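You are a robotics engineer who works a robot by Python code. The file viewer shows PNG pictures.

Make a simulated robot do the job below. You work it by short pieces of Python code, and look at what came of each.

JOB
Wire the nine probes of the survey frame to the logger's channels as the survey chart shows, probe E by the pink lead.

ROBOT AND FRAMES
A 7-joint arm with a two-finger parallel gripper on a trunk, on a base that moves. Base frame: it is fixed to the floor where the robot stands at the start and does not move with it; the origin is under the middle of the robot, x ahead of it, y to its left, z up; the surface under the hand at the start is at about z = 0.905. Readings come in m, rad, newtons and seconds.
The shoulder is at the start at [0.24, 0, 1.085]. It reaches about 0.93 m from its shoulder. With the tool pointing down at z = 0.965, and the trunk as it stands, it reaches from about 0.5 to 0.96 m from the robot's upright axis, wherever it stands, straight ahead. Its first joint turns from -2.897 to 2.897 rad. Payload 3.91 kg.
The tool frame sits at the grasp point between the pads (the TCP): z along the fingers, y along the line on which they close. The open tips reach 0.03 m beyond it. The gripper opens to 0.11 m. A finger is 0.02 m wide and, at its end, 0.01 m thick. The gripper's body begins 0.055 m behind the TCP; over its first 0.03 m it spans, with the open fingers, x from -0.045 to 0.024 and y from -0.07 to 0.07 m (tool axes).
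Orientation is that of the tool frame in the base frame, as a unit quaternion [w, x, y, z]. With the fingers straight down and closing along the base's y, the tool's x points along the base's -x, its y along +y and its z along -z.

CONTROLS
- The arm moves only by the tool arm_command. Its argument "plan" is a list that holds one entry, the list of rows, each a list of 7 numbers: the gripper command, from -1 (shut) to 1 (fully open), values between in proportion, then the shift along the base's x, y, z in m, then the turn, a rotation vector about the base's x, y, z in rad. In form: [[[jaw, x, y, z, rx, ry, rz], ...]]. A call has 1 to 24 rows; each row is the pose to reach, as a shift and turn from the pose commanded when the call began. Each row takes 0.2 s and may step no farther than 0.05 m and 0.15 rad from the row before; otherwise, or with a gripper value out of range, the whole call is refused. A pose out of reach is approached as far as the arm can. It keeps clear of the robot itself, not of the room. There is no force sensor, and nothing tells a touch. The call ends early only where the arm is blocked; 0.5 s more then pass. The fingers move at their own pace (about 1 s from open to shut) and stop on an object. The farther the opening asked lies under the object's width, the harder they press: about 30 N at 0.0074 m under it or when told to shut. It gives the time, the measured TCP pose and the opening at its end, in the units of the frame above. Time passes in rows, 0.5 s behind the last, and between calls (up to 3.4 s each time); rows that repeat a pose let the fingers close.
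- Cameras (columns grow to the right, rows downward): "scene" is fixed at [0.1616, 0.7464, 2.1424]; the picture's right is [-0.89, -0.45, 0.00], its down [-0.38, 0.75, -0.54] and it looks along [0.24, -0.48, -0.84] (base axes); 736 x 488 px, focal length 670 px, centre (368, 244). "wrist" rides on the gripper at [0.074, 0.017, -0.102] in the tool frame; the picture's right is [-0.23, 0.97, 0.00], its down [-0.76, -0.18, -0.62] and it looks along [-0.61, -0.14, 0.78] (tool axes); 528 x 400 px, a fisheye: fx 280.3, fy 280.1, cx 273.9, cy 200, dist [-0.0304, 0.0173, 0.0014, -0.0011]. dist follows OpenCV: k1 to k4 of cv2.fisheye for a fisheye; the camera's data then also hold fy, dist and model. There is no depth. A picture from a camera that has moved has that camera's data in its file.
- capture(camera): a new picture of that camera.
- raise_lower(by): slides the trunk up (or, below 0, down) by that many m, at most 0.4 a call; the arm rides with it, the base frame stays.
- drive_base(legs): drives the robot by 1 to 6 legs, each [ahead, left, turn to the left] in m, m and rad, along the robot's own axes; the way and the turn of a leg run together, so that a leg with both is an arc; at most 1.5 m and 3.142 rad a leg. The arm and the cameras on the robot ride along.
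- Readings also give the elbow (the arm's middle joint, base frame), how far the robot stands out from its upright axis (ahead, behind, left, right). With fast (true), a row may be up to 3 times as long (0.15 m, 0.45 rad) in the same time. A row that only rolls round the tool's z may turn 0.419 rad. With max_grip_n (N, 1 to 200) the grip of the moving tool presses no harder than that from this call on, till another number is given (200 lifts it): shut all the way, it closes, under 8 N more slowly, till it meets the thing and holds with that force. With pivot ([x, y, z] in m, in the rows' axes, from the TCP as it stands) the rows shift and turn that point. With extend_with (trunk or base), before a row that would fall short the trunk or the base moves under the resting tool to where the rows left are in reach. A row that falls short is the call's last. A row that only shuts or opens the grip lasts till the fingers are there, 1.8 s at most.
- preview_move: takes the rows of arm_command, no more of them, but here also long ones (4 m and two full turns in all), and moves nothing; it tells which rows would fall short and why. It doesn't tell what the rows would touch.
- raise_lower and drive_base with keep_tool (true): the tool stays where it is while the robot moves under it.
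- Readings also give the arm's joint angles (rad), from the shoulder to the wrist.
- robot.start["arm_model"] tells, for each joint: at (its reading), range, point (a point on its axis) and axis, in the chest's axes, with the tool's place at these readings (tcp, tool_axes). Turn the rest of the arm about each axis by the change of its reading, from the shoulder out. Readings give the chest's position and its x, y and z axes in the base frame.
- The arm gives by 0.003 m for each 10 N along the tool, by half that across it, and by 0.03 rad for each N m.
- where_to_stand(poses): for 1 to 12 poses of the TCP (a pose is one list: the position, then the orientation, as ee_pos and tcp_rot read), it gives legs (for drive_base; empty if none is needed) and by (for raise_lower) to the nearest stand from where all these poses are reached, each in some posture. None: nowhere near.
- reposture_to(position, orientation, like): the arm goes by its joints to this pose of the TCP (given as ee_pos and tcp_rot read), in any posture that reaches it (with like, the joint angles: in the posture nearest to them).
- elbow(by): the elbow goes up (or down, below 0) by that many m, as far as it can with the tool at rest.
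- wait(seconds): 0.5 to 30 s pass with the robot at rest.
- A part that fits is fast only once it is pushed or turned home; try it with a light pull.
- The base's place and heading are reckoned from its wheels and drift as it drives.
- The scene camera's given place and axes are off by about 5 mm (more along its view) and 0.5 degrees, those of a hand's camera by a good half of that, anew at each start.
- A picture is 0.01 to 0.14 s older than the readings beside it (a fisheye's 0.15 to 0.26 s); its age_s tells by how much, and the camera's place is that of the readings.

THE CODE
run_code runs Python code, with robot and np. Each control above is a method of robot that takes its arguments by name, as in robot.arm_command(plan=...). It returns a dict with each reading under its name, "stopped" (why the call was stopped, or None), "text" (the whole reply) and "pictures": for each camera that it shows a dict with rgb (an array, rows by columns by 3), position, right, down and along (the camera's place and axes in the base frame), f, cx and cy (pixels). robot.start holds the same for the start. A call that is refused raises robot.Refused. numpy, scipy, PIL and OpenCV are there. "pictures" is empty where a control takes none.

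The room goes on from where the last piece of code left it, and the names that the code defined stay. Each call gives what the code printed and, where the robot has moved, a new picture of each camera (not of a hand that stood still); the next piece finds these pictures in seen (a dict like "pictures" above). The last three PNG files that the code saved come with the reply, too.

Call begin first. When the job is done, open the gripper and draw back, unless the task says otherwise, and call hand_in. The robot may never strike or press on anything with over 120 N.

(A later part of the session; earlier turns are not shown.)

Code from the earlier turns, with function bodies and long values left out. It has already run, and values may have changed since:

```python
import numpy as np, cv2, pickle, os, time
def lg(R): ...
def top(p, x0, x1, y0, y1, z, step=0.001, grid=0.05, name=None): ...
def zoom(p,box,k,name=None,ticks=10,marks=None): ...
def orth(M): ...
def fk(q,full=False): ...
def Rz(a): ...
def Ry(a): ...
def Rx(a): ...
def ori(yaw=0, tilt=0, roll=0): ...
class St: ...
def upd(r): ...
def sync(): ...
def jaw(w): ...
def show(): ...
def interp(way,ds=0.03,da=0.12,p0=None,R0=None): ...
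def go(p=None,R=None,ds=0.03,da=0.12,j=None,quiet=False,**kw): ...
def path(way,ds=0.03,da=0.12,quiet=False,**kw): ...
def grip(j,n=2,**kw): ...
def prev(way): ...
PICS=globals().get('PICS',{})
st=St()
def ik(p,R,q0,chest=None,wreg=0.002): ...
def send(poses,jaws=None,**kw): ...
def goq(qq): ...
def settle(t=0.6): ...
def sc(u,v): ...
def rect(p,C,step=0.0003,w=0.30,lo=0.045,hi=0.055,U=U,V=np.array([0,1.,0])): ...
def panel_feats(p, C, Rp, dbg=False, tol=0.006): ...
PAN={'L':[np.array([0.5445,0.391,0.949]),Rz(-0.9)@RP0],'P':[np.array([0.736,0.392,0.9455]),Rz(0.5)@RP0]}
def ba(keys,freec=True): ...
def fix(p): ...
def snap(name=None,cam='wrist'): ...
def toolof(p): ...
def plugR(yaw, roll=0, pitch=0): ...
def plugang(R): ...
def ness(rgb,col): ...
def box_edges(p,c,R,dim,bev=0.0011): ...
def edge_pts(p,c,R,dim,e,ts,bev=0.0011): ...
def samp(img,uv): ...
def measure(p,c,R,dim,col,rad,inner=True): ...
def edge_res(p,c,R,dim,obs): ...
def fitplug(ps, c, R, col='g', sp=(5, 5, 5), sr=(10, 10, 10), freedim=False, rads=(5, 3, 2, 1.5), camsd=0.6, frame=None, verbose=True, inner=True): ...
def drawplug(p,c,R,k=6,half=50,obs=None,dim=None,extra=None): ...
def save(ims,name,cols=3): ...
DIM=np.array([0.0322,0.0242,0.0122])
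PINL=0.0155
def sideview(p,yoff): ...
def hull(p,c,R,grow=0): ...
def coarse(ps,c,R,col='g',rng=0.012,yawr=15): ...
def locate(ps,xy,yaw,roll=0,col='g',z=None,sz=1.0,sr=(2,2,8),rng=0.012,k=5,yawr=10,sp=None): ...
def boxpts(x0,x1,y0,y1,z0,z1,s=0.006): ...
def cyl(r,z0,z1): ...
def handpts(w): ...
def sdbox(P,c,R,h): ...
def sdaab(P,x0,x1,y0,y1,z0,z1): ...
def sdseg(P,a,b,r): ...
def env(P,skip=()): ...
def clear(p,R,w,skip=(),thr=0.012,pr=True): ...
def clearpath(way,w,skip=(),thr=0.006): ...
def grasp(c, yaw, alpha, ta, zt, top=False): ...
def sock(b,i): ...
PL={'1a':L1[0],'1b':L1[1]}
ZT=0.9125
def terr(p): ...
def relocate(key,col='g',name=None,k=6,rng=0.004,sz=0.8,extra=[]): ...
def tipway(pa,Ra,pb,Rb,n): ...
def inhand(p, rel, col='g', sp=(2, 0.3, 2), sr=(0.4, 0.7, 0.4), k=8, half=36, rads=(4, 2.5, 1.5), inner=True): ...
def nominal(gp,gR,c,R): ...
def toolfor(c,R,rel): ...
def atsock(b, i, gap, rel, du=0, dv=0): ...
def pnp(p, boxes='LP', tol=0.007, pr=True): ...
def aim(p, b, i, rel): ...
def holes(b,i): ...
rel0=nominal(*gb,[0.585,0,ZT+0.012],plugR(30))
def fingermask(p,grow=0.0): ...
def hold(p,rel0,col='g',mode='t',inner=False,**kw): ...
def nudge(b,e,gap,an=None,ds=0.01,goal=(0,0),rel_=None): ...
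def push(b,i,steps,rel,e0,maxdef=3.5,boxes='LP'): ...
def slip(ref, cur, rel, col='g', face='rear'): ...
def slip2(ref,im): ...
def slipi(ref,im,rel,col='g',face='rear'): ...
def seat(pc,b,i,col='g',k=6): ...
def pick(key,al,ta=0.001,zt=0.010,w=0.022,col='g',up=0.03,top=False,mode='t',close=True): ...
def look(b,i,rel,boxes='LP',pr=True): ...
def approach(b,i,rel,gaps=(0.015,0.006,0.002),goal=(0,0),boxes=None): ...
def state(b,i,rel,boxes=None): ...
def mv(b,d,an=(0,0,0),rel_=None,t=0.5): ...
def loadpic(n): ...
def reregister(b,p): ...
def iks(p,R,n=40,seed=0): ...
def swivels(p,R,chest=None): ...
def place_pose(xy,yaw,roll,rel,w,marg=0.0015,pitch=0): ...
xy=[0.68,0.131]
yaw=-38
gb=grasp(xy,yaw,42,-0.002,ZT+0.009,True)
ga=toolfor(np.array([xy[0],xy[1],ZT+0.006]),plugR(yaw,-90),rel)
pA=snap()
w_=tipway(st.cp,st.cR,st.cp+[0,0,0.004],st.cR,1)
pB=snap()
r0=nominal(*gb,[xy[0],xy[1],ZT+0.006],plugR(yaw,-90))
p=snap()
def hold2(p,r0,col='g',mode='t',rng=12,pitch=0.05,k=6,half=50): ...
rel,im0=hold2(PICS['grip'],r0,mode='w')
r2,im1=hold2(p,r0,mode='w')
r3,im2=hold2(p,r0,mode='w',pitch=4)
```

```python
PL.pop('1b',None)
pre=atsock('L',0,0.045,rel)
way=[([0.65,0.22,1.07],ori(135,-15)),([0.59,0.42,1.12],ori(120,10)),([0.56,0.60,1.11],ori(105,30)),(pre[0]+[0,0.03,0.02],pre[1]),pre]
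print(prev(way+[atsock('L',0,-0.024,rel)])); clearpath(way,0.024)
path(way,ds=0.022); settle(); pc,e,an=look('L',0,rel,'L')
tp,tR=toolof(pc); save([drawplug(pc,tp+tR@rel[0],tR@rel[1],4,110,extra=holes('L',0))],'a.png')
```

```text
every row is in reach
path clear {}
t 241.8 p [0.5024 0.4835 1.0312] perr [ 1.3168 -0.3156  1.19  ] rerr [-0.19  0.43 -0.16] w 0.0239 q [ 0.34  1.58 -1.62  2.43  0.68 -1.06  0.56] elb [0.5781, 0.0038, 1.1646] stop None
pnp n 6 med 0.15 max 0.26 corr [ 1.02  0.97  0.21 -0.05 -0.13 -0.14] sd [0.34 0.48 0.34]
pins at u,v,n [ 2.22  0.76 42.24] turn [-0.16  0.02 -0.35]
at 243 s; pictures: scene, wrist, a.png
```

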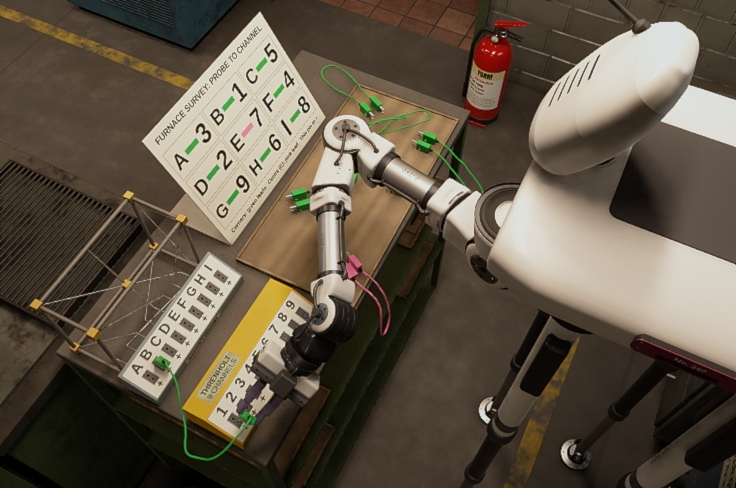

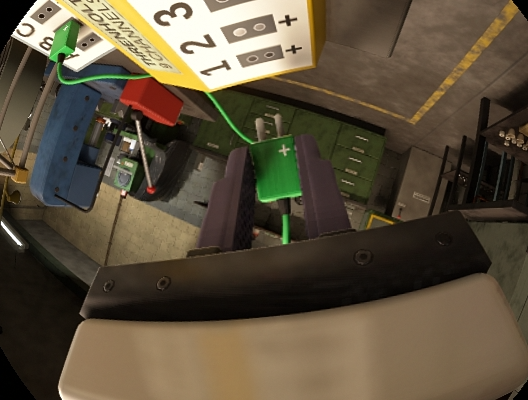

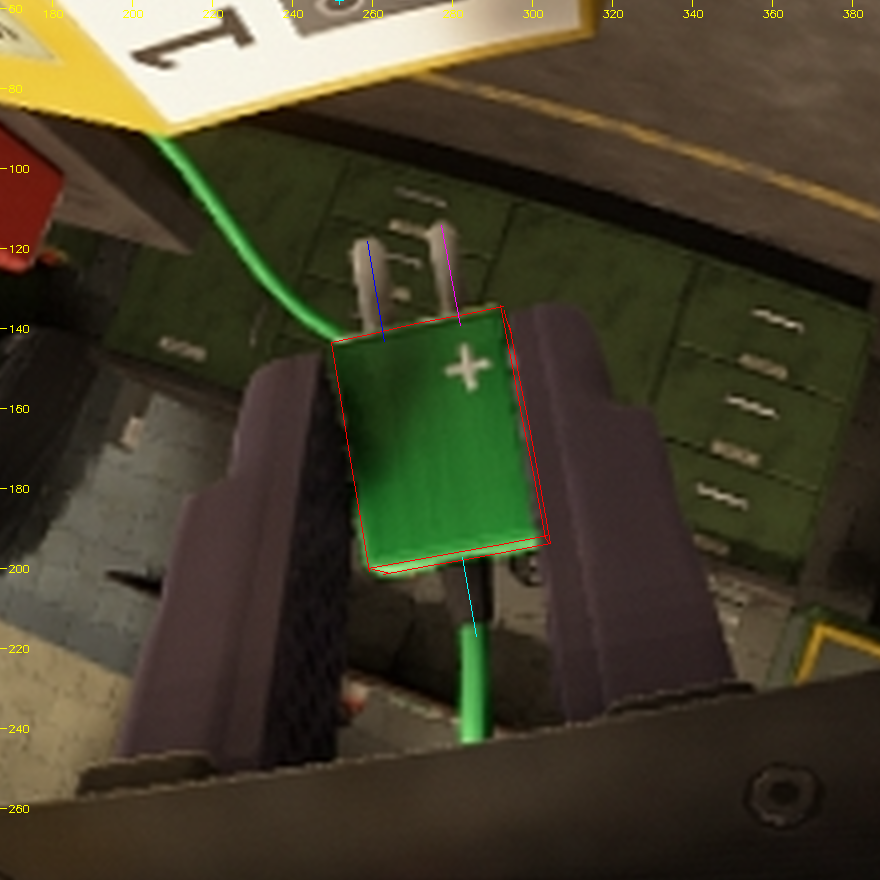

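```python
PAN['L']=[np.array([0.5435,0.3884,0.9522]),Rz(0.5)@PAN['L'][1]]
pc,e=approach('L',0,rel,gaps=(0.018,0.007,0.002,0.001))
tp,tR=toolof(pc); save([drawplug(pc,tp+tR@rel[0],tR@rel[1],6,75,extra=holes('L',0))],'a.png')
```

```text
pnp n 6 med 0.14 max 0.3 corr [-1.34 -0.16  0.62 -0.11 -0.22  0.08] sd [0.37 0.46 0.34]
pins at u,v,n [ 2.19  0.85 42.21] turn [-0.34 -0.07 -0.56]
pnp n 9 med 0.12 max 0.42 corr [-0.73  0.17 -0.4  -0.12 -0.24  0.01] sd [0.2  0.24 0.18]
pins at u,v,n [ 0.68 -0.72 19.11] turn [-0.15 -0.11 -0.09]
pnp n 10 med 0.14 max 0.33 corr [-0.5   0.97 -0.19 -0.13 -0.09  0.08] sd [0.13 0.17 0.1 ]
pins at u,v,n [0.18 0.94 6.91] turn [-0.14 -0.16 -0.05]
pnp n 8 med 0.14 max 0.48 corr [ 0.84 -0.23  0.64 -0.15 -0.25  0.06] sd [0.14 0.19 0.11]
pins at u,v,n [ 0.23 -0.47  2.3 ] turn [-0.17 -0.12 -0.06]
pnp n 7 med 0.14 max 0.21 corr [-1.39  0.38  0.09 -0.15 -0.18  0.02] sd [0.13 0.19 0.11]
pins at u,v,n [0.4  0.11 0.87] turn [-0.15 -0.11 -0.02]
at 249 s; pictures: scene, wrist, a.png
```

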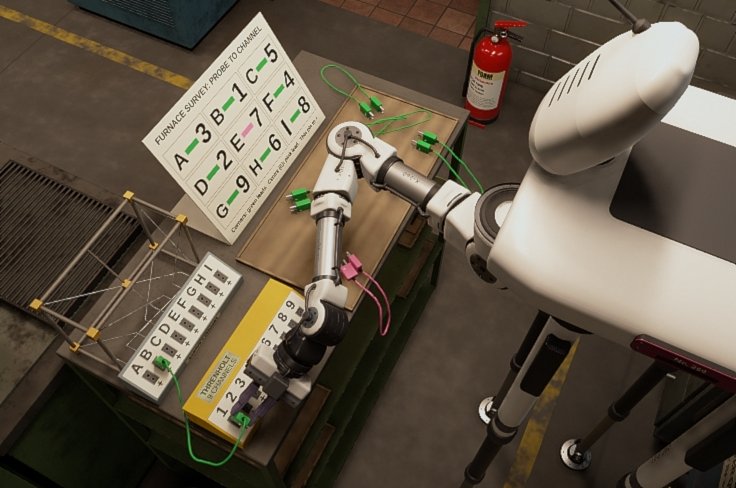

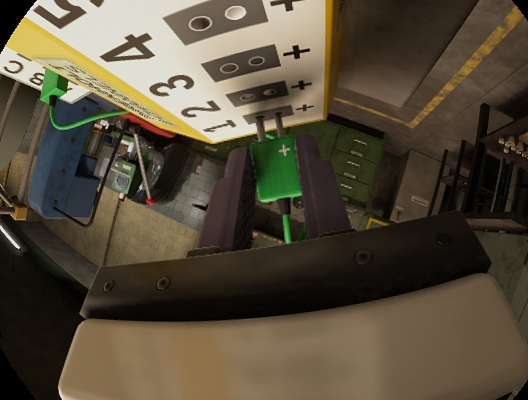

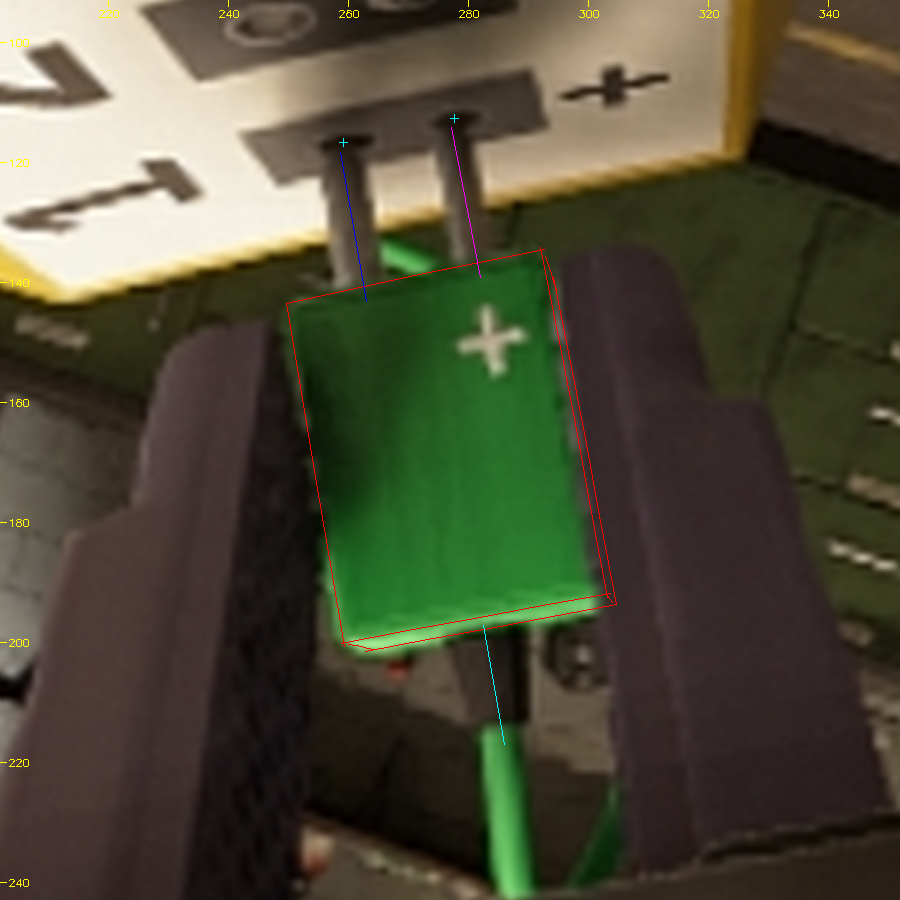

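```python
def enter(b,i,rel,e,boxes=None,col='g'):
    # first part: to 6 mm deep; must go with little resistance
    e0=e.copy(); n=3; d=(e[2]+6)/n
    e,pc,ims=push(b,i,[d]*n,rel,e0,maxdef=2.8,boxes=boxes or b); return e,pc,ims,e0[2]-d*len(ims)
e,pc,ims,cz=enter('L',0,rel,e)
save(ims,'a.png')
```

```text
cmd -1.4 at [ 0.22  0.58 -1.35] turn [-0.16 -0.14 -0.09] lag 0.07 w 0.0236 meas n -0.4
cmd -3.7 at [-0.14  0.47 -2.76] turn [ 0.11 -0.21 -0.15] lag 0.95 w 0.0236 meas n 0.4
cmd -6.0 at [-0.3   0.75 -4.67] turn [ 0.1  -0.19 -0.07] lag 1.33 w 0.0236 meas n 1.4
at 252 s; pictures: scene, wrist, a.png
```

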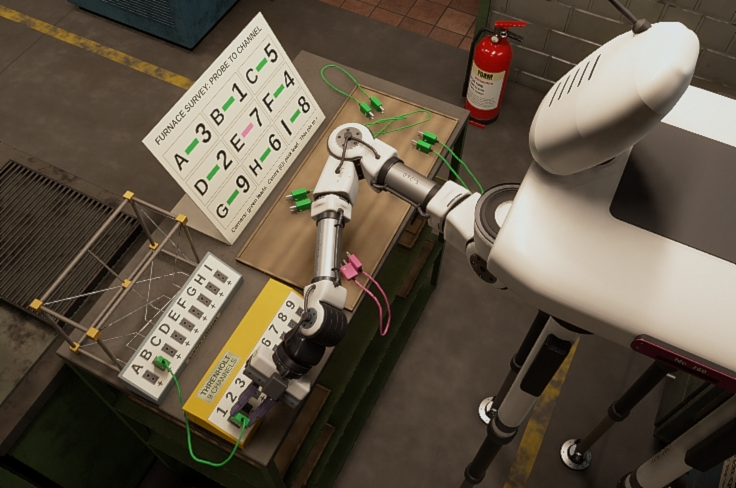

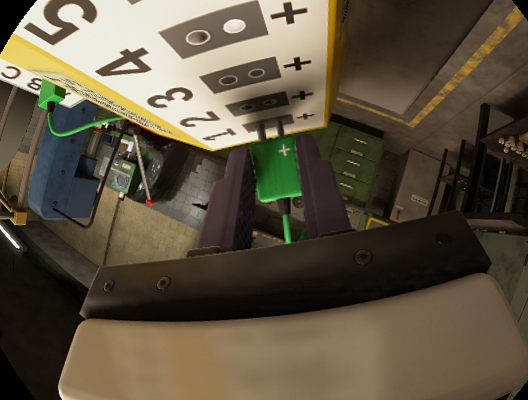

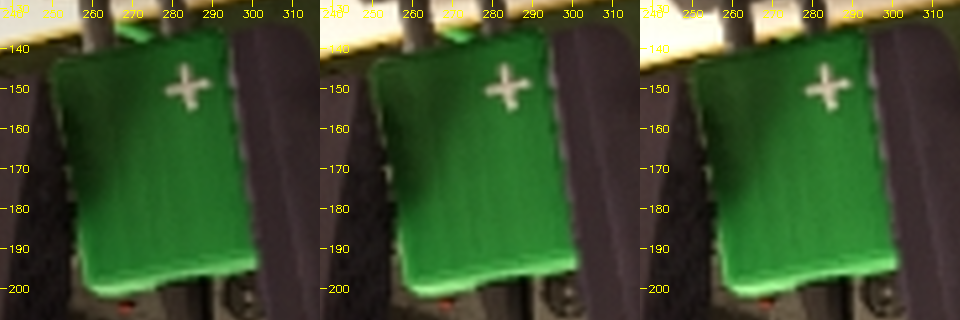

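```python
e0=e.copy(); e0[2]=cz
e,pc,ims=push('L',0,[2.5]*5+[2,2],rel,e0,maxdef=7,boxes='L')
tp,tR=toolof(pc); save([drawplug(pc,tp+tR@rel[0],tR@rel[1],6,75,extra=holes('L',0))],'a.png'); print(slipi(PICS['grip']['rgb'],pc['rgb'],rel,face='side'))
```

```text
cmd -8.5 at [-0.09  0.62 -7.82] turn [-0.05 -0.09 -0.02] lag 0.68 w 0.0236 meas n 1.8
cmd -11.0 at [ 0.04  0.67 -8.81] turn [ 0.14 -0.14 -0.04] lag 2.19 w 0.0236 meas n 2.1
cmd -13.5 at [ 0.12  0.79 -9.92] turn [ 0.28 -0.22 -0.03] lag 3.58 w 0.0236 meas n 3.0
cmd -16.0 at [  0.05   0.66 -10.96] turn [ 0.47 -0.29 -0.07] lag 5.04 w 0.0236 meas n 4.8
cmd -18.5 at [ -0.15   0.62 -14.17] turn [ 0.32 -0.22 -0.09] lag 4.33 w 0.0236 meas n 4.3
cmd -20.5 at [ -0.43   0.56 -15.28] turn [ 0.31 -0.04  0.17] lag 5.22 w 0.0236 meas n 5.5
cmd -22.5 at [ -0.29   0.67 -15.32] turn [ 0.68 -0.14  0.04] lag 7.18 w 0.0236 meas n 7.3
[-0.52  1.63]
at 259 s; pictures: scene, wrist, a.png
```

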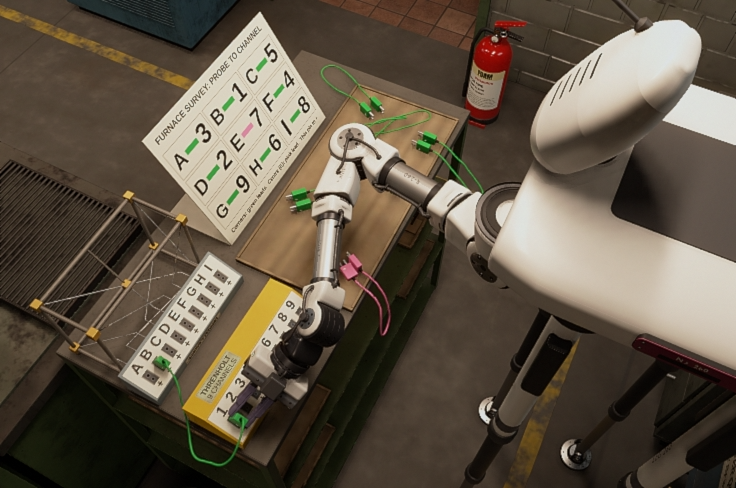

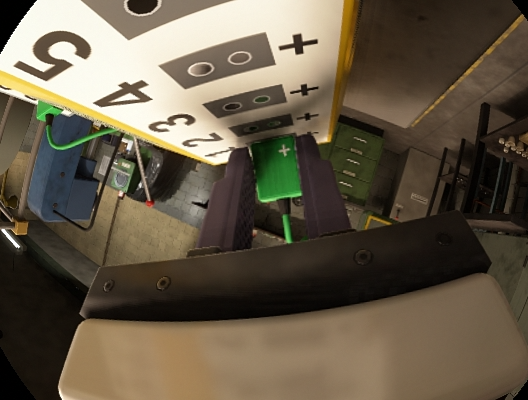

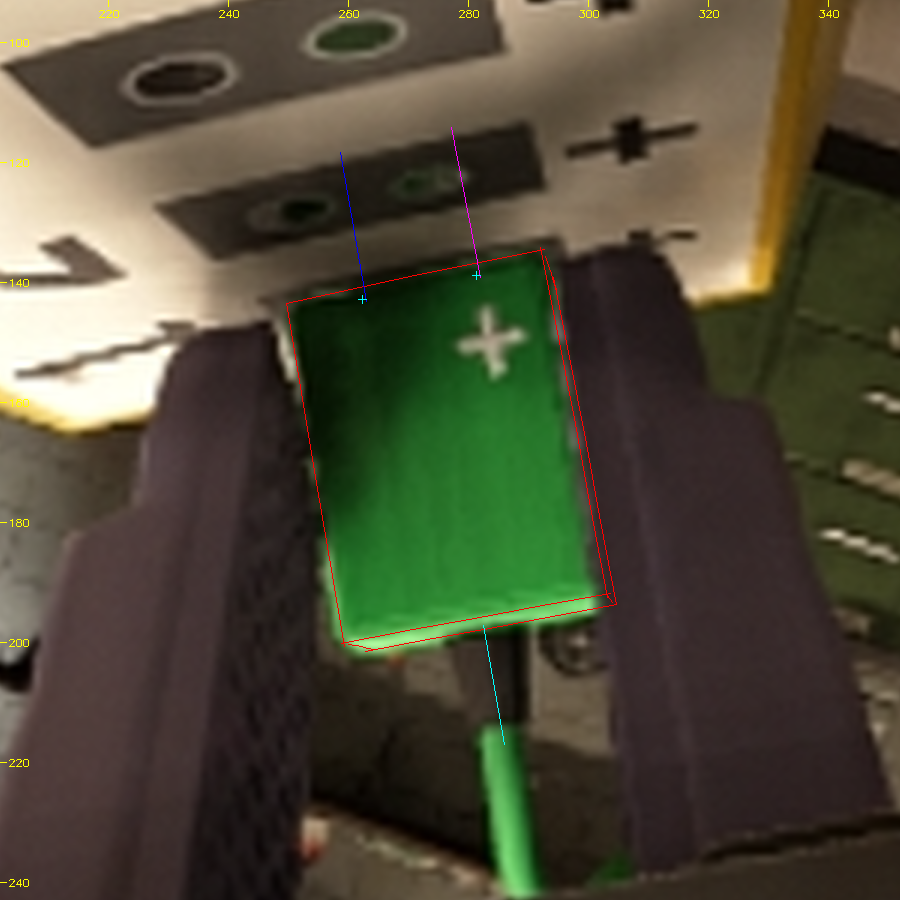

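```python
def release(b,i,rel,e,cz,w,name,boxes=None,back=0.035):
    e0=e.copy(); e0[2]=cz
    e,pc,ims=push(b,i,[cz-e[2]-1.3,1.3],rel,e0,maxdef=9,boxes=boxes or b)
    print('open',grip(jaw(w),2)); n=PAN[b][1][:,2]
    go(st.cp-st.cR[:,2]*0.012+n*0.012,ds=0.006,quiet=True); go(st.cp-st.cR[:,2]*(back-0.012)+n*0.012,ds=0.012,quiet=True); settle(); p=snap(); pc=pnp(p,boxes or b)
    S,Rs=sock(b,i); PL[name]=(S-Rs[:,0]*DIM[0]/2,Rs); return pc
pc=release('L',0,rel,e,-22.5,0.034,'ch1')
im=seat(pc,'L',0)
go([0.53,0.33,1.12],ori(90,10)); go([0.60,0.2,1.12],ori(30,0))
save([im],'a.png')
```

```text
cmd -14.0 at [ -0.19   0.55 -15.29] turn [-0.09 -0.04 -0.06] lag -1.27 w 0.0236 meas n -0.8
cmd -15.3 at [ -0.4    0.49 -15.28] turn [0.04 0.02 0.1 ] lag 0.04 w 0.0236 meas n 0.4
open 0.0336
pnp n 8 med 0.13 max 0.23 corr [ 0.43 -0.78 -0.31 -0.21 -0.12  0.02] sd [0.26 0.31 0.23]
seat L 0 out by mm -1.48 n 92
t 267.0 p [0.5301 0.3301 1.122 ] perr [0.1 0.1 2. ] rerr [-0.26  0.01 -0.08] w 0.0336 q [ 0.57  1.88 -1.27  2.17  1.98 -1.46  0.09] elb [0.527, -0.0632, 1.2884] stop None
t 269.4 p [0.6015 0.1986 1.1208] perr [ 1.5 -1.4  0.8] rerr [-0.17  0.19 -0.34] w 0.0336 q [ 0.83  1.89 -1.31  2.1   1.98 -1.63  0.8 ] elb [0.4774, -0.1392, 1.2907] stop None
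at 269 s; pictures: scene, wrist, a.png
```

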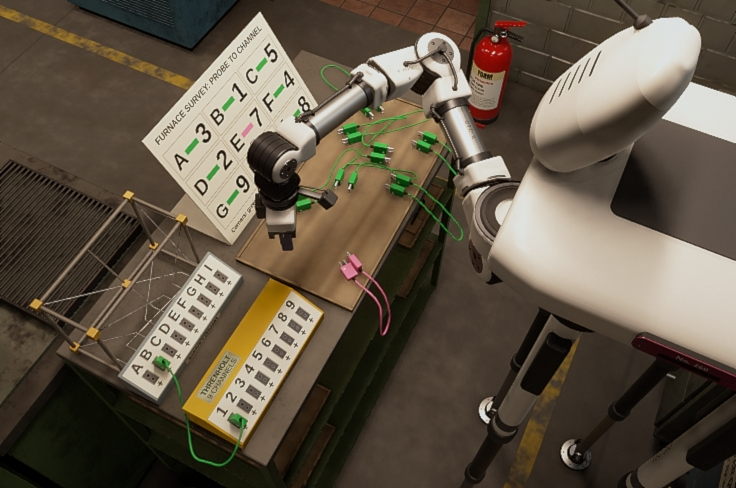

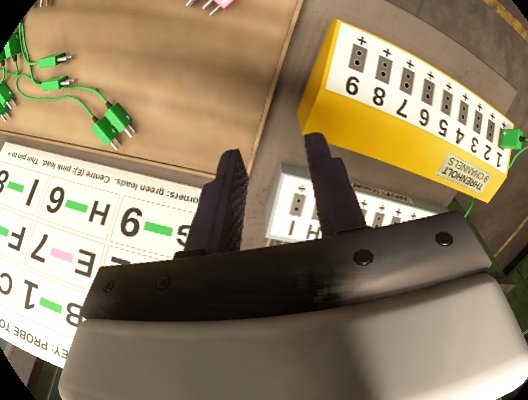

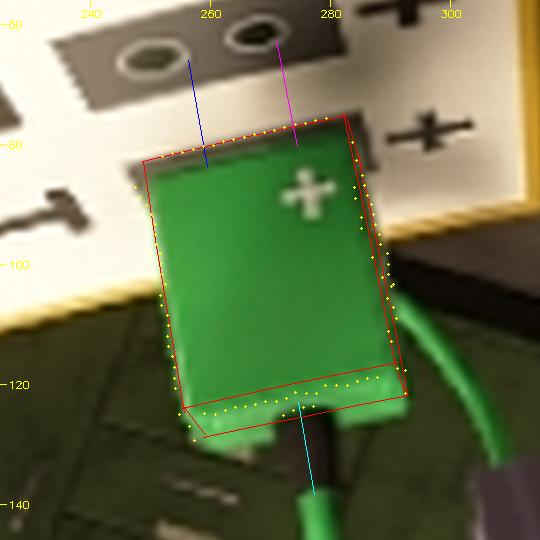

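```python
hold2(PICS['h1'],rel0)
go([0.53,-0.09,1.02],ori(0,0),j=jaw(0.022))
r0,rel,ims=pick('5a',0,ta=0.002,zt=0.008)
save(ims,'a.png')
```

```text
in hand: shift a,w,t [ 1.35 -0.62  0.06] turn [-0.    0.    0.02] n 40 med 0.27 c [-0.5 -0.1 33.7]
   total shift [ 8.35 -0.62  0.06]
t 272.1 p [ 0.5321 -0.0893  1.0186] perr [ 2.1  0.7 -1.4] rerr [ 0.11 -0.11  0.11] w 0.0217 q [ 1.69  1.66 -1.44  2.3   1.72 -1.6   0.62] elb [0.2183, -0.2701, 1.2067] stop None
plug [ 0.5146 -0.1092  0.9255] yaw,roll,pitch [2.3 1.7 0.1] n [110] med 0.19 sd [0.22 0.06 0.44 0.23 0.51 0.24]
clear [(5.7, 'finger', '5b')]
t 275.2 p [ 0.5171 -0.1079  0.952 ] perr [1.8241 0.809  1.5   ] rerr [-0.    0.   -0.21] w 0.0217 q [ 1.76  1.58 -1.62  2.32  1.54 -1.53  0.53] elb [0.1931, -0.2711, 1.1726] stop None
width 0.0117
in hand: shift a,w,t [-2.18  2.13 -0.12] turn [ 0.01 -0.    0.  ] n 62 med 0.15 c [ 4.2  0.1 23.9]
at 277 s; pictures: scene, wrist, a.png
```

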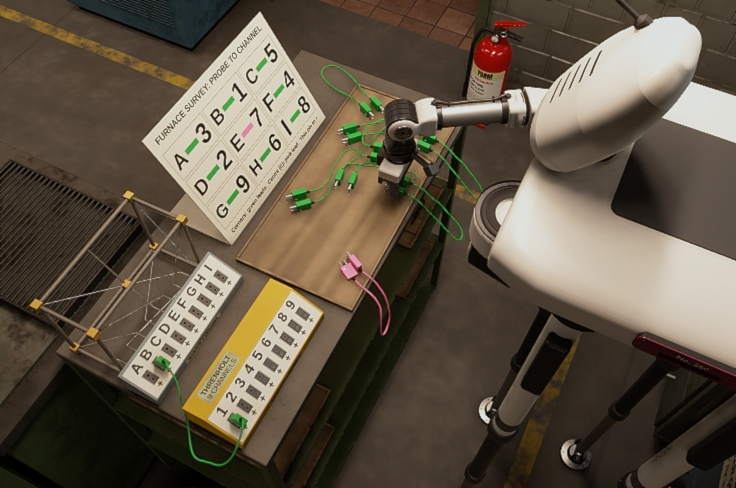

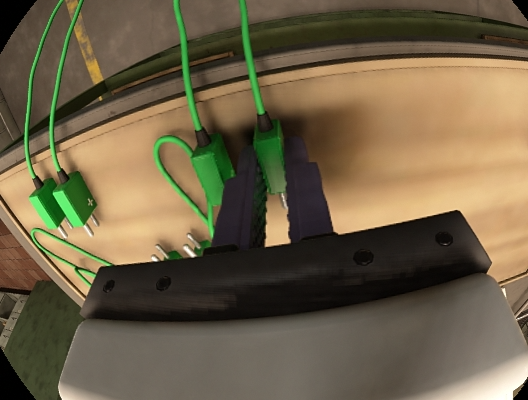

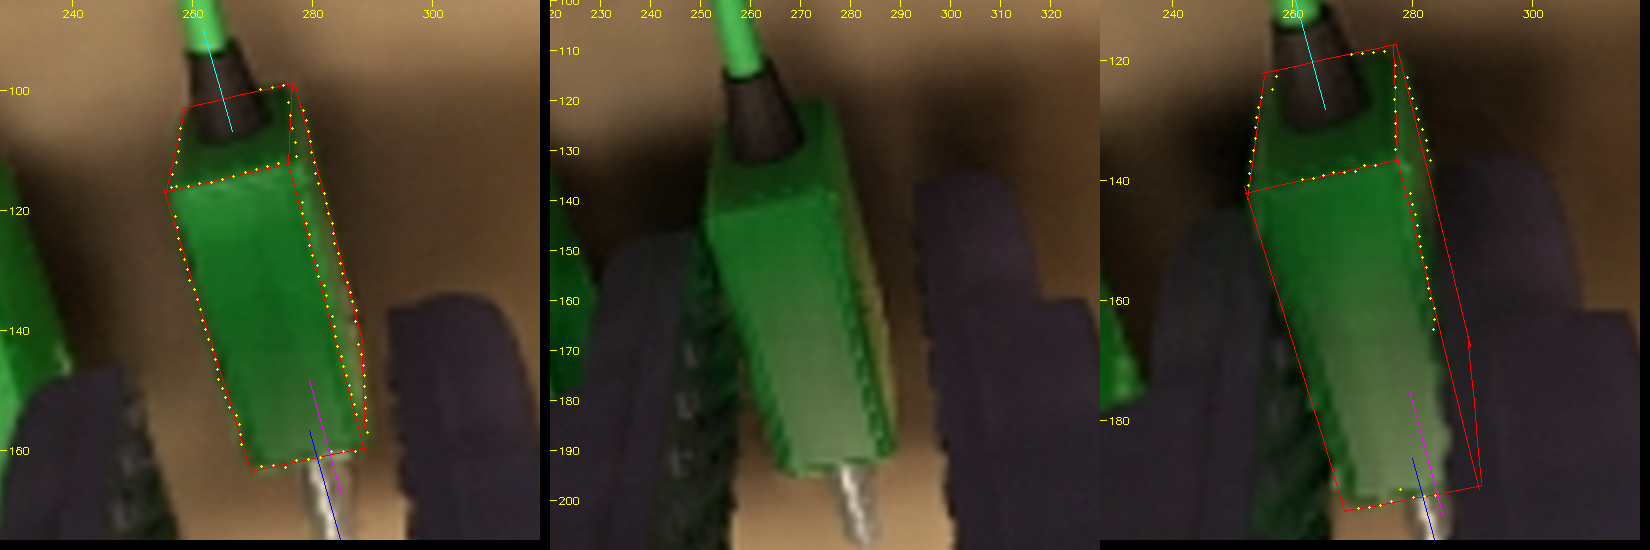

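```python
def regrip(r0,xy,yaw,al,col='g',ta=0.004,zt=0.013,w=0.0155,via=(),lift=0.018,roll=0,top=False,mode='t',skip=()):
    h=0.012 if mode=='t' else 0.006
    Rn=plugR(yaw,roll); c=np.array([xy[0],xy[1],ZT+h])
    ga=toolfor(c,Rn,r0); gb=grasp(xy,yaw,al,ta,ZT+zt,top); clear(*gb,w,skip=skip,thr=0.012)
    way=[(st.cp+[0,0,lift],st.cR)]+list(via)+[(ga[0]+[0,0,lift],ga[1])]
    t=prev(way+[ga,gb]); assert 'every row' in t,t
    path(way,ds=0.015,da=0.1,quiet=True); go(ga[0]-[0,0,0.0003],ds=0.006,quiet=True); settle(0.5)
    grip(jaw(w),2); pA=snap()
    w_=tipway(st.cp,st.cR,st.cp+[0,0,0.003],st.cR,1); send(w_+tipway(*w_[-1],gb[0],gb[1],11)); show(); settle(0.5); pB=snap()
    return nominal(*gb,c,Rn),[zoom(q_,(225,95,325,215),5) for q_ in (pA,pB)]
def closeon(rn,col='g',mode='t'):
    print('width',grip(-1,3)); settle(0.5); p=snap('grip'); rel,im=hold2(p,rn,col,mode); return rel,im
PL.pop('5a')
rn,ims=regrip(r0,[0.575,-0.02],30,56)
rel,im=closeon(rn)
save(ims+[im],'a.png')
```

```text
clear [(4.7, 'finger', 'tray'), (10.7, 'finger', 'table')]
Traceback (most recent call last):
  File "code74", line 15, in <module>
    rn,ims=regrip(r0,[0.575,-0.02],30,56)
           ~~~~~~^^^^^^^^^^^^^^^^^^^^^^^^
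  File "code74", line 7, in regrip
    t=prev(way+[ga,gb]); assert 'every row' in t,t
                                ^^^^^^^^^^^^^^^^
AssertionError: would fall short: row 5 (row 5: the arm would meet the robot's body; short by 0.003 m and 0.122 rad; another posture of the arm reaches the last pose; with extend_with the robot looks for a place from which the rows are in reach)
at 277 s; pictures: scene, wrist
```

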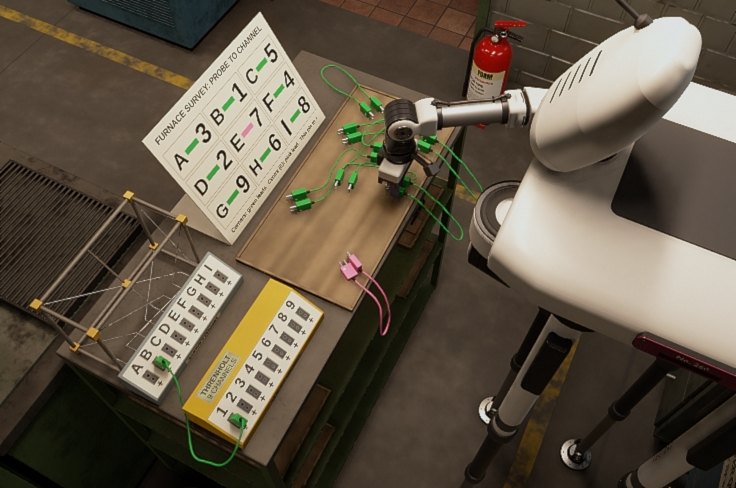

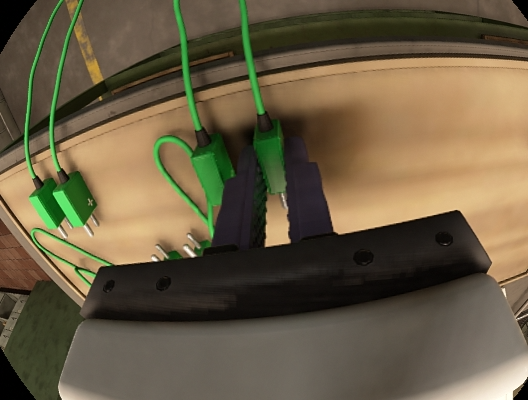

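```python
def tryspot(r0,xy,yaw,al,ta=0.004,zt=0.013,w=0.016,roll=0,top=False,h=0.012,skip=()):
    ga=toolfor(np.array([xy[0],xy[1],ZT+h]),plugR(yaw,roll),r0); gb=grasp(xy,yaw,al,ta,ZT+zt,top)
    print(xy,yaw,al,prev([(ga[0]+[0,0,0.02],ga[1]),ga,gb])[:150],end=' '); clear(*gb,w,skip=skip,thr=0.014)
for xy,yaw,al in (([0.585,0.0],30,56),([0.595,0.0],30,55),([0.60,0.01],35,54),([0.60,0.02],40,53),([0.59,0.02],40,55)): tryspot(r0,xy,yaw,al)
```

```text
[0.585, 0.0] 30 56 every row is in reach clear [(4.7, 'finger', 'tray'), (10.7, 'finger', 'table')]
[0.595, 0.0] 30 55 every row is in reach clear [(4.8, 'finger', 'tray'), (7.8, 'cam', 'rim'), (10.8, 'finger', 'table'), (13.3, 'cam', 'tray')]
[0.6, 0.01] 35 54 every row is in reach clear [(4.9, 'finger', 'tray'), (6.7, 'cam', 'rim'), (10.9, 'finger', 'table'), (12.7, 'cam', 'tray')]
[0.6, 0.02] 40 53 every row is in reach clear [(5.0, 'finger', 'tray'), (9.2, 'cam', 'rim'), (11.0, 'finger', 'table')]
[0.59, 0.02] 40 55 every row is in reach clear [(4.1, 'cam', 'rim'), (4.8, 'finger', 'tray'), (10.2, 'cam', 'tray'), (10.8, 'finger', 'table')]
at 277 s; pictures: scene, wrist
```

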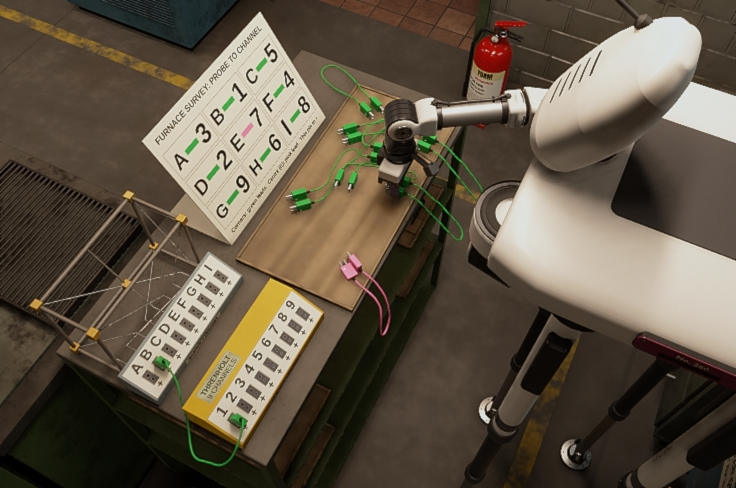

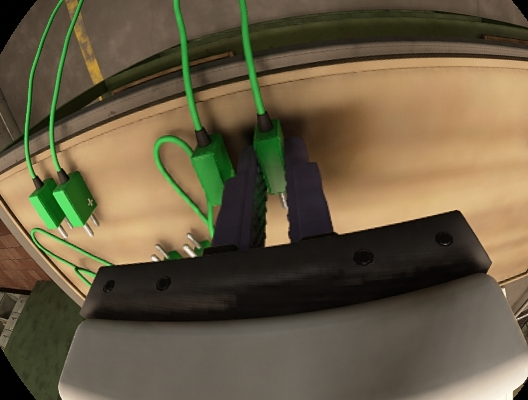

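```python
rn,ims=regrip(r0,[0.588,0.0],30,55)
rel,im=closeon(rn)
save(ims+[im],'a.png')
```

```text
clear [(4.8, 'finger', 'tray'), (10.8, 'finger', 'table')]
t 285.9 p [ 0.5706 -0.0109  0.9448] perr [ 0.4181 -0.6127  2.0927] rerr [-0.08 -0.01  0.01] w 0.0159 q [ 2.04  1.4  -1.92  2.51  1.21 -0.55 -0.02] elb [0.0957, -0.2391, 1.1015] stop None
width 0.0118
in hand: shift a,w,t [ 1.82 -0.76  0.14] turn [-0.    0.    0.01] n 40 med 0.22 c [ 3.3 -0.1 28.4]
   total shift [ 0.82 -0.76  0.14]
at 288 s; pictures: scene, wrist, a.png
```

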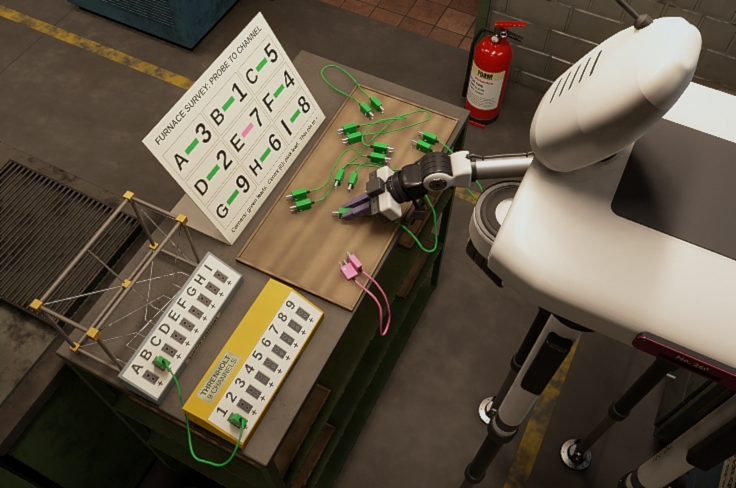

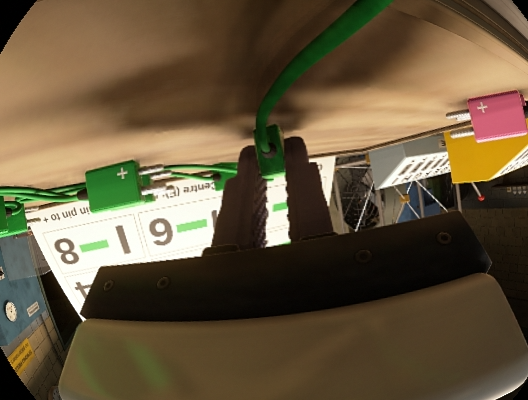

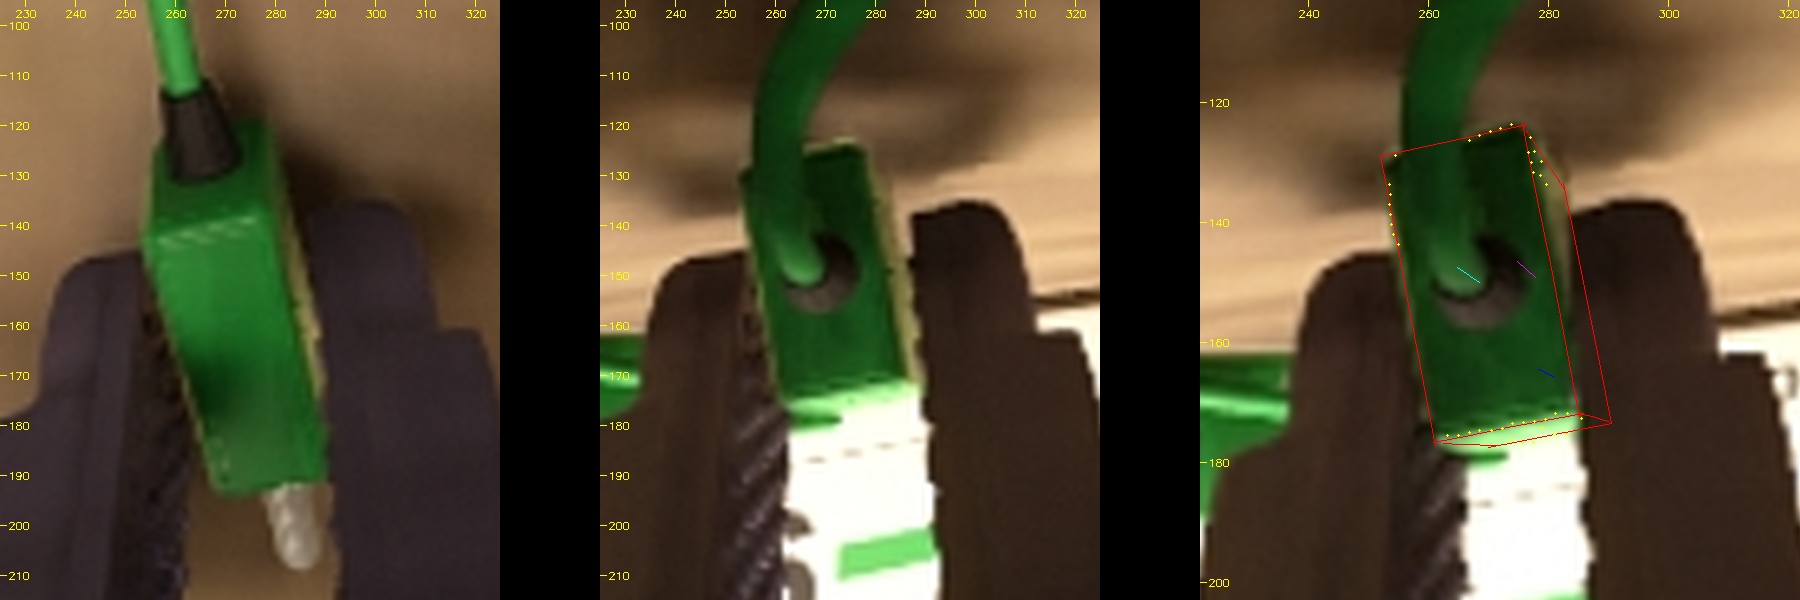

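```python
def scenecrop(box=(100,100,480,470),k=2): return zoom(snap(cam='scene'),box,k,ticks=0)
PL.pop('5b')
go(st.cp+[0.004,-0.004,0.03],ds=0.015,quiet=True)
path([([0.60,-0.02,1.03],ori(25,15)),([0.61,0.02,1.11],ori(15,0))],ds=0.018,da=0.1); s1=scenecrop()
go([0.63,0.18,1.10],ori(5,0),ds=0.015); s2=scenecrop()
pre=atsock('P',3,0.045,rel)
path([([0.66,0.32,1.08],ori(0,0)),pre],ds=0.012); settle(); pc,e,an=look('P',3,rel,'P')
save([s1,s2],'a.png')
```

```text
t 292.1 p [0.6121 0.0208 1.112 ] perr [2.1 0.8 2. ] rerr [-0.14  0.21 -0.18] w 0.0118 q [ 1.3   1.92 -1.34  2.1   1.98 -1.59  0.58] elb [0.3492, -0.2239, 1.298] stop None
t 295.0 p [0.6317 0.1801 1.0996] perr [ 1.7  0.1 -0.4] rerr [-0.    0.11 -0.07] w 0.0118 q [ 0.86  1.89 -1.39  2.04  1.94 -1.58  1.13] elb [0.4751, -0.146, 1.2851] stop None
t 300.5 p [0.6981 0.4197 1.0472] perr [-0.3166 -0.8864  0.9183] rerr [-0.08 -0.3  -0.27] w 0.0118 q [ 0.11  1.81 -1.63  1.4   1.89 -1.58  1.27] elb [0.5781, 0.0848, 1.2516] stop None
pnp n 13 med 0.08 max 0.2 corr [-0.43  0.1  -0.58 -0.    0.05  0.02] sd [0.36 0.29 0.31]
pins at u,v,n [ 0.17  0.39 46.03] turn [ 0.17  0.16 -0.38]
at 301 s; pictures: scene, wrist, a.png
```

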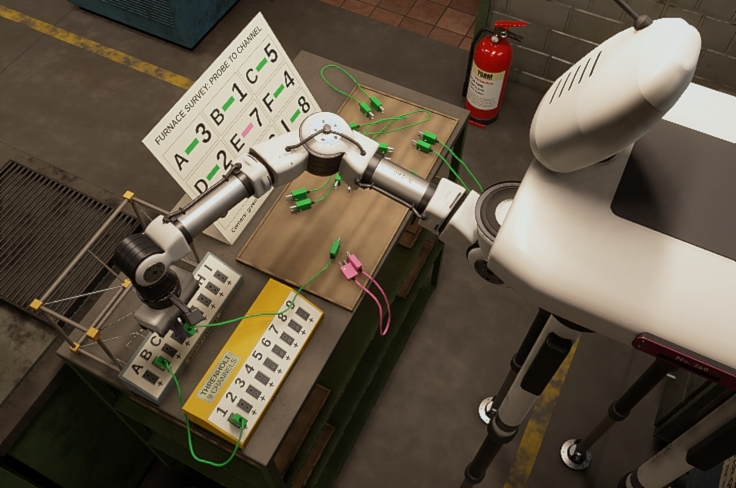

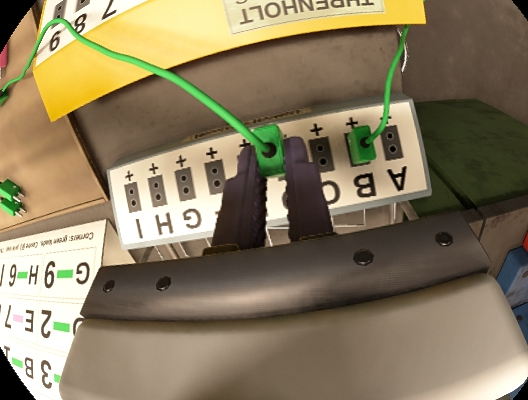

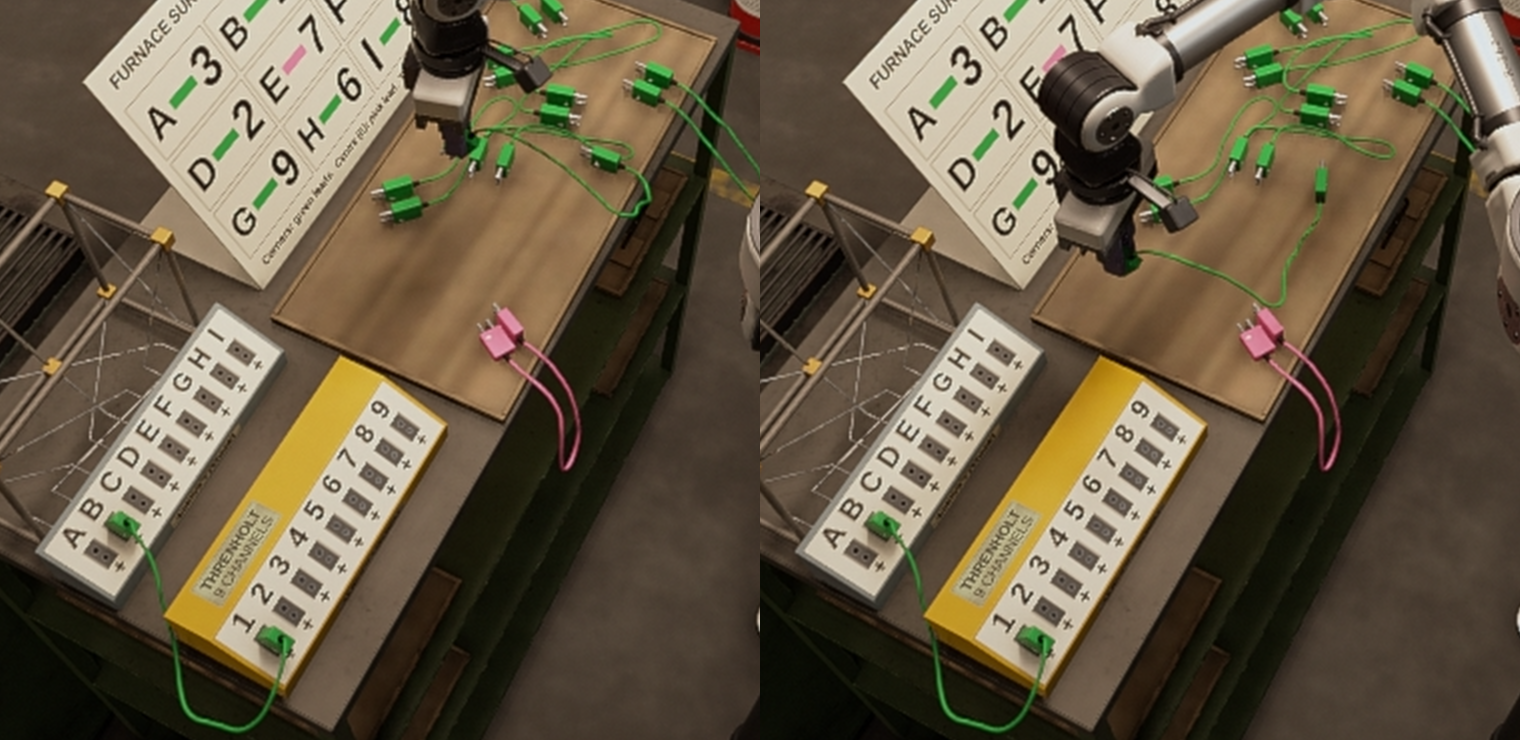

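```python
def home(b,i,rel,e,cz,boxes=None):
    # second part: through the detent, up to about 25 N
    hist=[]
    for k in range(12):
        e0=e.copy(); e0[2]=cz; d=2.5 if (e[2]-cz)<4.6 else 2.0
        en,pc,ims=push(b,i,[d],rel,e0,maxdef=99,boxes=boxes or b); cz-=d; hist.append((cz,en[2])); e=en
        if e[2]-cz>7.0: break
    return e,pc,cz
def plugin(b,i,rel,name,w,boxes=None,goal=(0,0),gaps=(0.018,0.008,0.004,0.003)):
    pc,e=approach(b,i,rel,gaps=gaps,goal=goal,boxes=boxes)
    tp,tR=toolof(pc); im=drawplug(pc,tp+tR@rel[0],tR@rel[1],5,60,extra=holes(b,i))
    e,pc,ims,cz=enter(b,i,rel,e,boxes)
    plugin.state=(e,cz)
    if e[2]-cz>2.8: print('BINDS EARLY'); return False,[im]
    e,pc,cz=home(b,i,rel,e,cz,boxes); plugin.state=(e,cz)
    tp,tR=toolof(pc); im2=drawplug(pc,tp+tR@rel[0],tR@rel[1],5,60)
    if not -18<e[2]<-12.8: print('ODD DEPTH'); return False,[im,im2]
    pc=release(b,i,rel,e,cz,w,name,boxes)
    return True,[im,im2,seat(pc,b,i,'p' if name in('E','ch7') else 'g')]
ok,ims=plugin('P',3,rel,'D',0.017)
save(ims,'a.png')
```

```text
pnp n 13 med 0.09 max 0.2 corr [-0.43  0.11 -0.58 -0.    0.05  0.01] sd [0.36 0.29 0.31]
pins at u,v,n [ 0.17  0.39 46.03] turn [ 0.17  0.16 -0.38]
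pnp n 15 med 0.08 max 0.3 corr [ 0.02 -0.13 -1.03  0.03  0.09  0.01] sd [0.27 0.18 0.25]
pins at u,v,n [ 0.28 -0.4  17.07] turn [-0.01 -0.01  0.32]
pnp n 15 med 0.14 max 0.32 corr [-0.72  1.43  0.44  0.11  0.11 -0.01] sd [0.25 0.16 0.25]
pins at u,v,n [-0.41  0.55  8.14] turn [ 0.04 -0.1   0.32]
pnp n 15 med 0.12 max 1.06 corr [-0.28  0.77  0.69 -0.01  0.11  0.  ] sd [0.23 0.16 0.22]
pins at u,v,n [ 0.43 -0.45  3.99] turn [ 0.   -0.03  0.29]
pnp n 16 med 0.12 max 1.12 corr [-1.18  0.59 -0.64  0.07  0.11 -0.03] sd [0.23 0.14 0.22]
pins at u,v,n [-0.13 -0.43  3.07] turn [ 0.   -0.05  0.3 ]
cmd 0.0 at [-0.17  0.16  0.28] turn [ 0.   -0.09  0.31] lag 0.23 w 0.0118 meas n 0.6
cmd -3.0 at [ 0.07 -0.18 -2.79] turn [ 0.   -0.07  0.32] lag 0.19 w 0.0118 meas n 0.0
cmd -6.0 at [-0.15 -0.18 -5.46] turn [-0.08  0.1   0.32] lag 0.54 w 0.0118 meas n 1.3
cmd -8.5 at [-0.09 -0.19 -8.02] turn [0.01 0.06 0.31] lag 0.48 w 0.0118 meas n 0.3
cmd -11.0 at [-0.13 -0.18 -9.77] turn [0.15 0.16 0.27] lag 1.23 w 0.0118 meas n 1.6
cmd -13.5 at [ -0.13  -0.17 -10.45] turn [0.21 0.4  0.29] lag 3.05 w 0.0118 meas n 3.2
cmd -16.0 at [ -0.15  -0.19 -11.77] turn [0.11 0.47 0.31] lag 4.23 w 0.0118 meas n 4.4
cmd -18.5 at [ -0.13  -0.21 -15.3 ] turn [0.   0.55 0.32] lag 3.20 w 0.0118 meas n 4.1
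cmd -21.0 at [ -0.18  -0.22 -16.15] turn [0.04 0.53 0.32] lag 4.85 w 0.0118 meas n 4.5
cmd -23.0 at [ -0.18  -0.2  -16.12] turn [-0.01  0.59  0.35] lag 6.88 w 0.0118 meas n 6.4
cmd -25.0 at [ -0.18  -0.2  -16.11] turn [-0.05  0.7   0.39] lag 8.89 w 0.0118 meas n 8.4
cmd -14.8 at [ -0.08  -0.21 -16.08] turn [0.05 0.06 0.23] lag -1.27 w 0.0118 meas n -1.5
cmd -16.1 at [ -0.08  -0.2  -16.07] turn [ 0.05 -0.    0.22] lag 0.04 w 0.0118 meas n -0.2
open 0.0169
pnp n 17 med 0.12 max 0.41 corr [-1.04  0.39 -0.2   0.12  0.07  0.06] sd [0.34 0.24 0.22]
seat P 3 out by mm 2.58 n 79
at 325 s; pictures: scene, wrist, a.png
```

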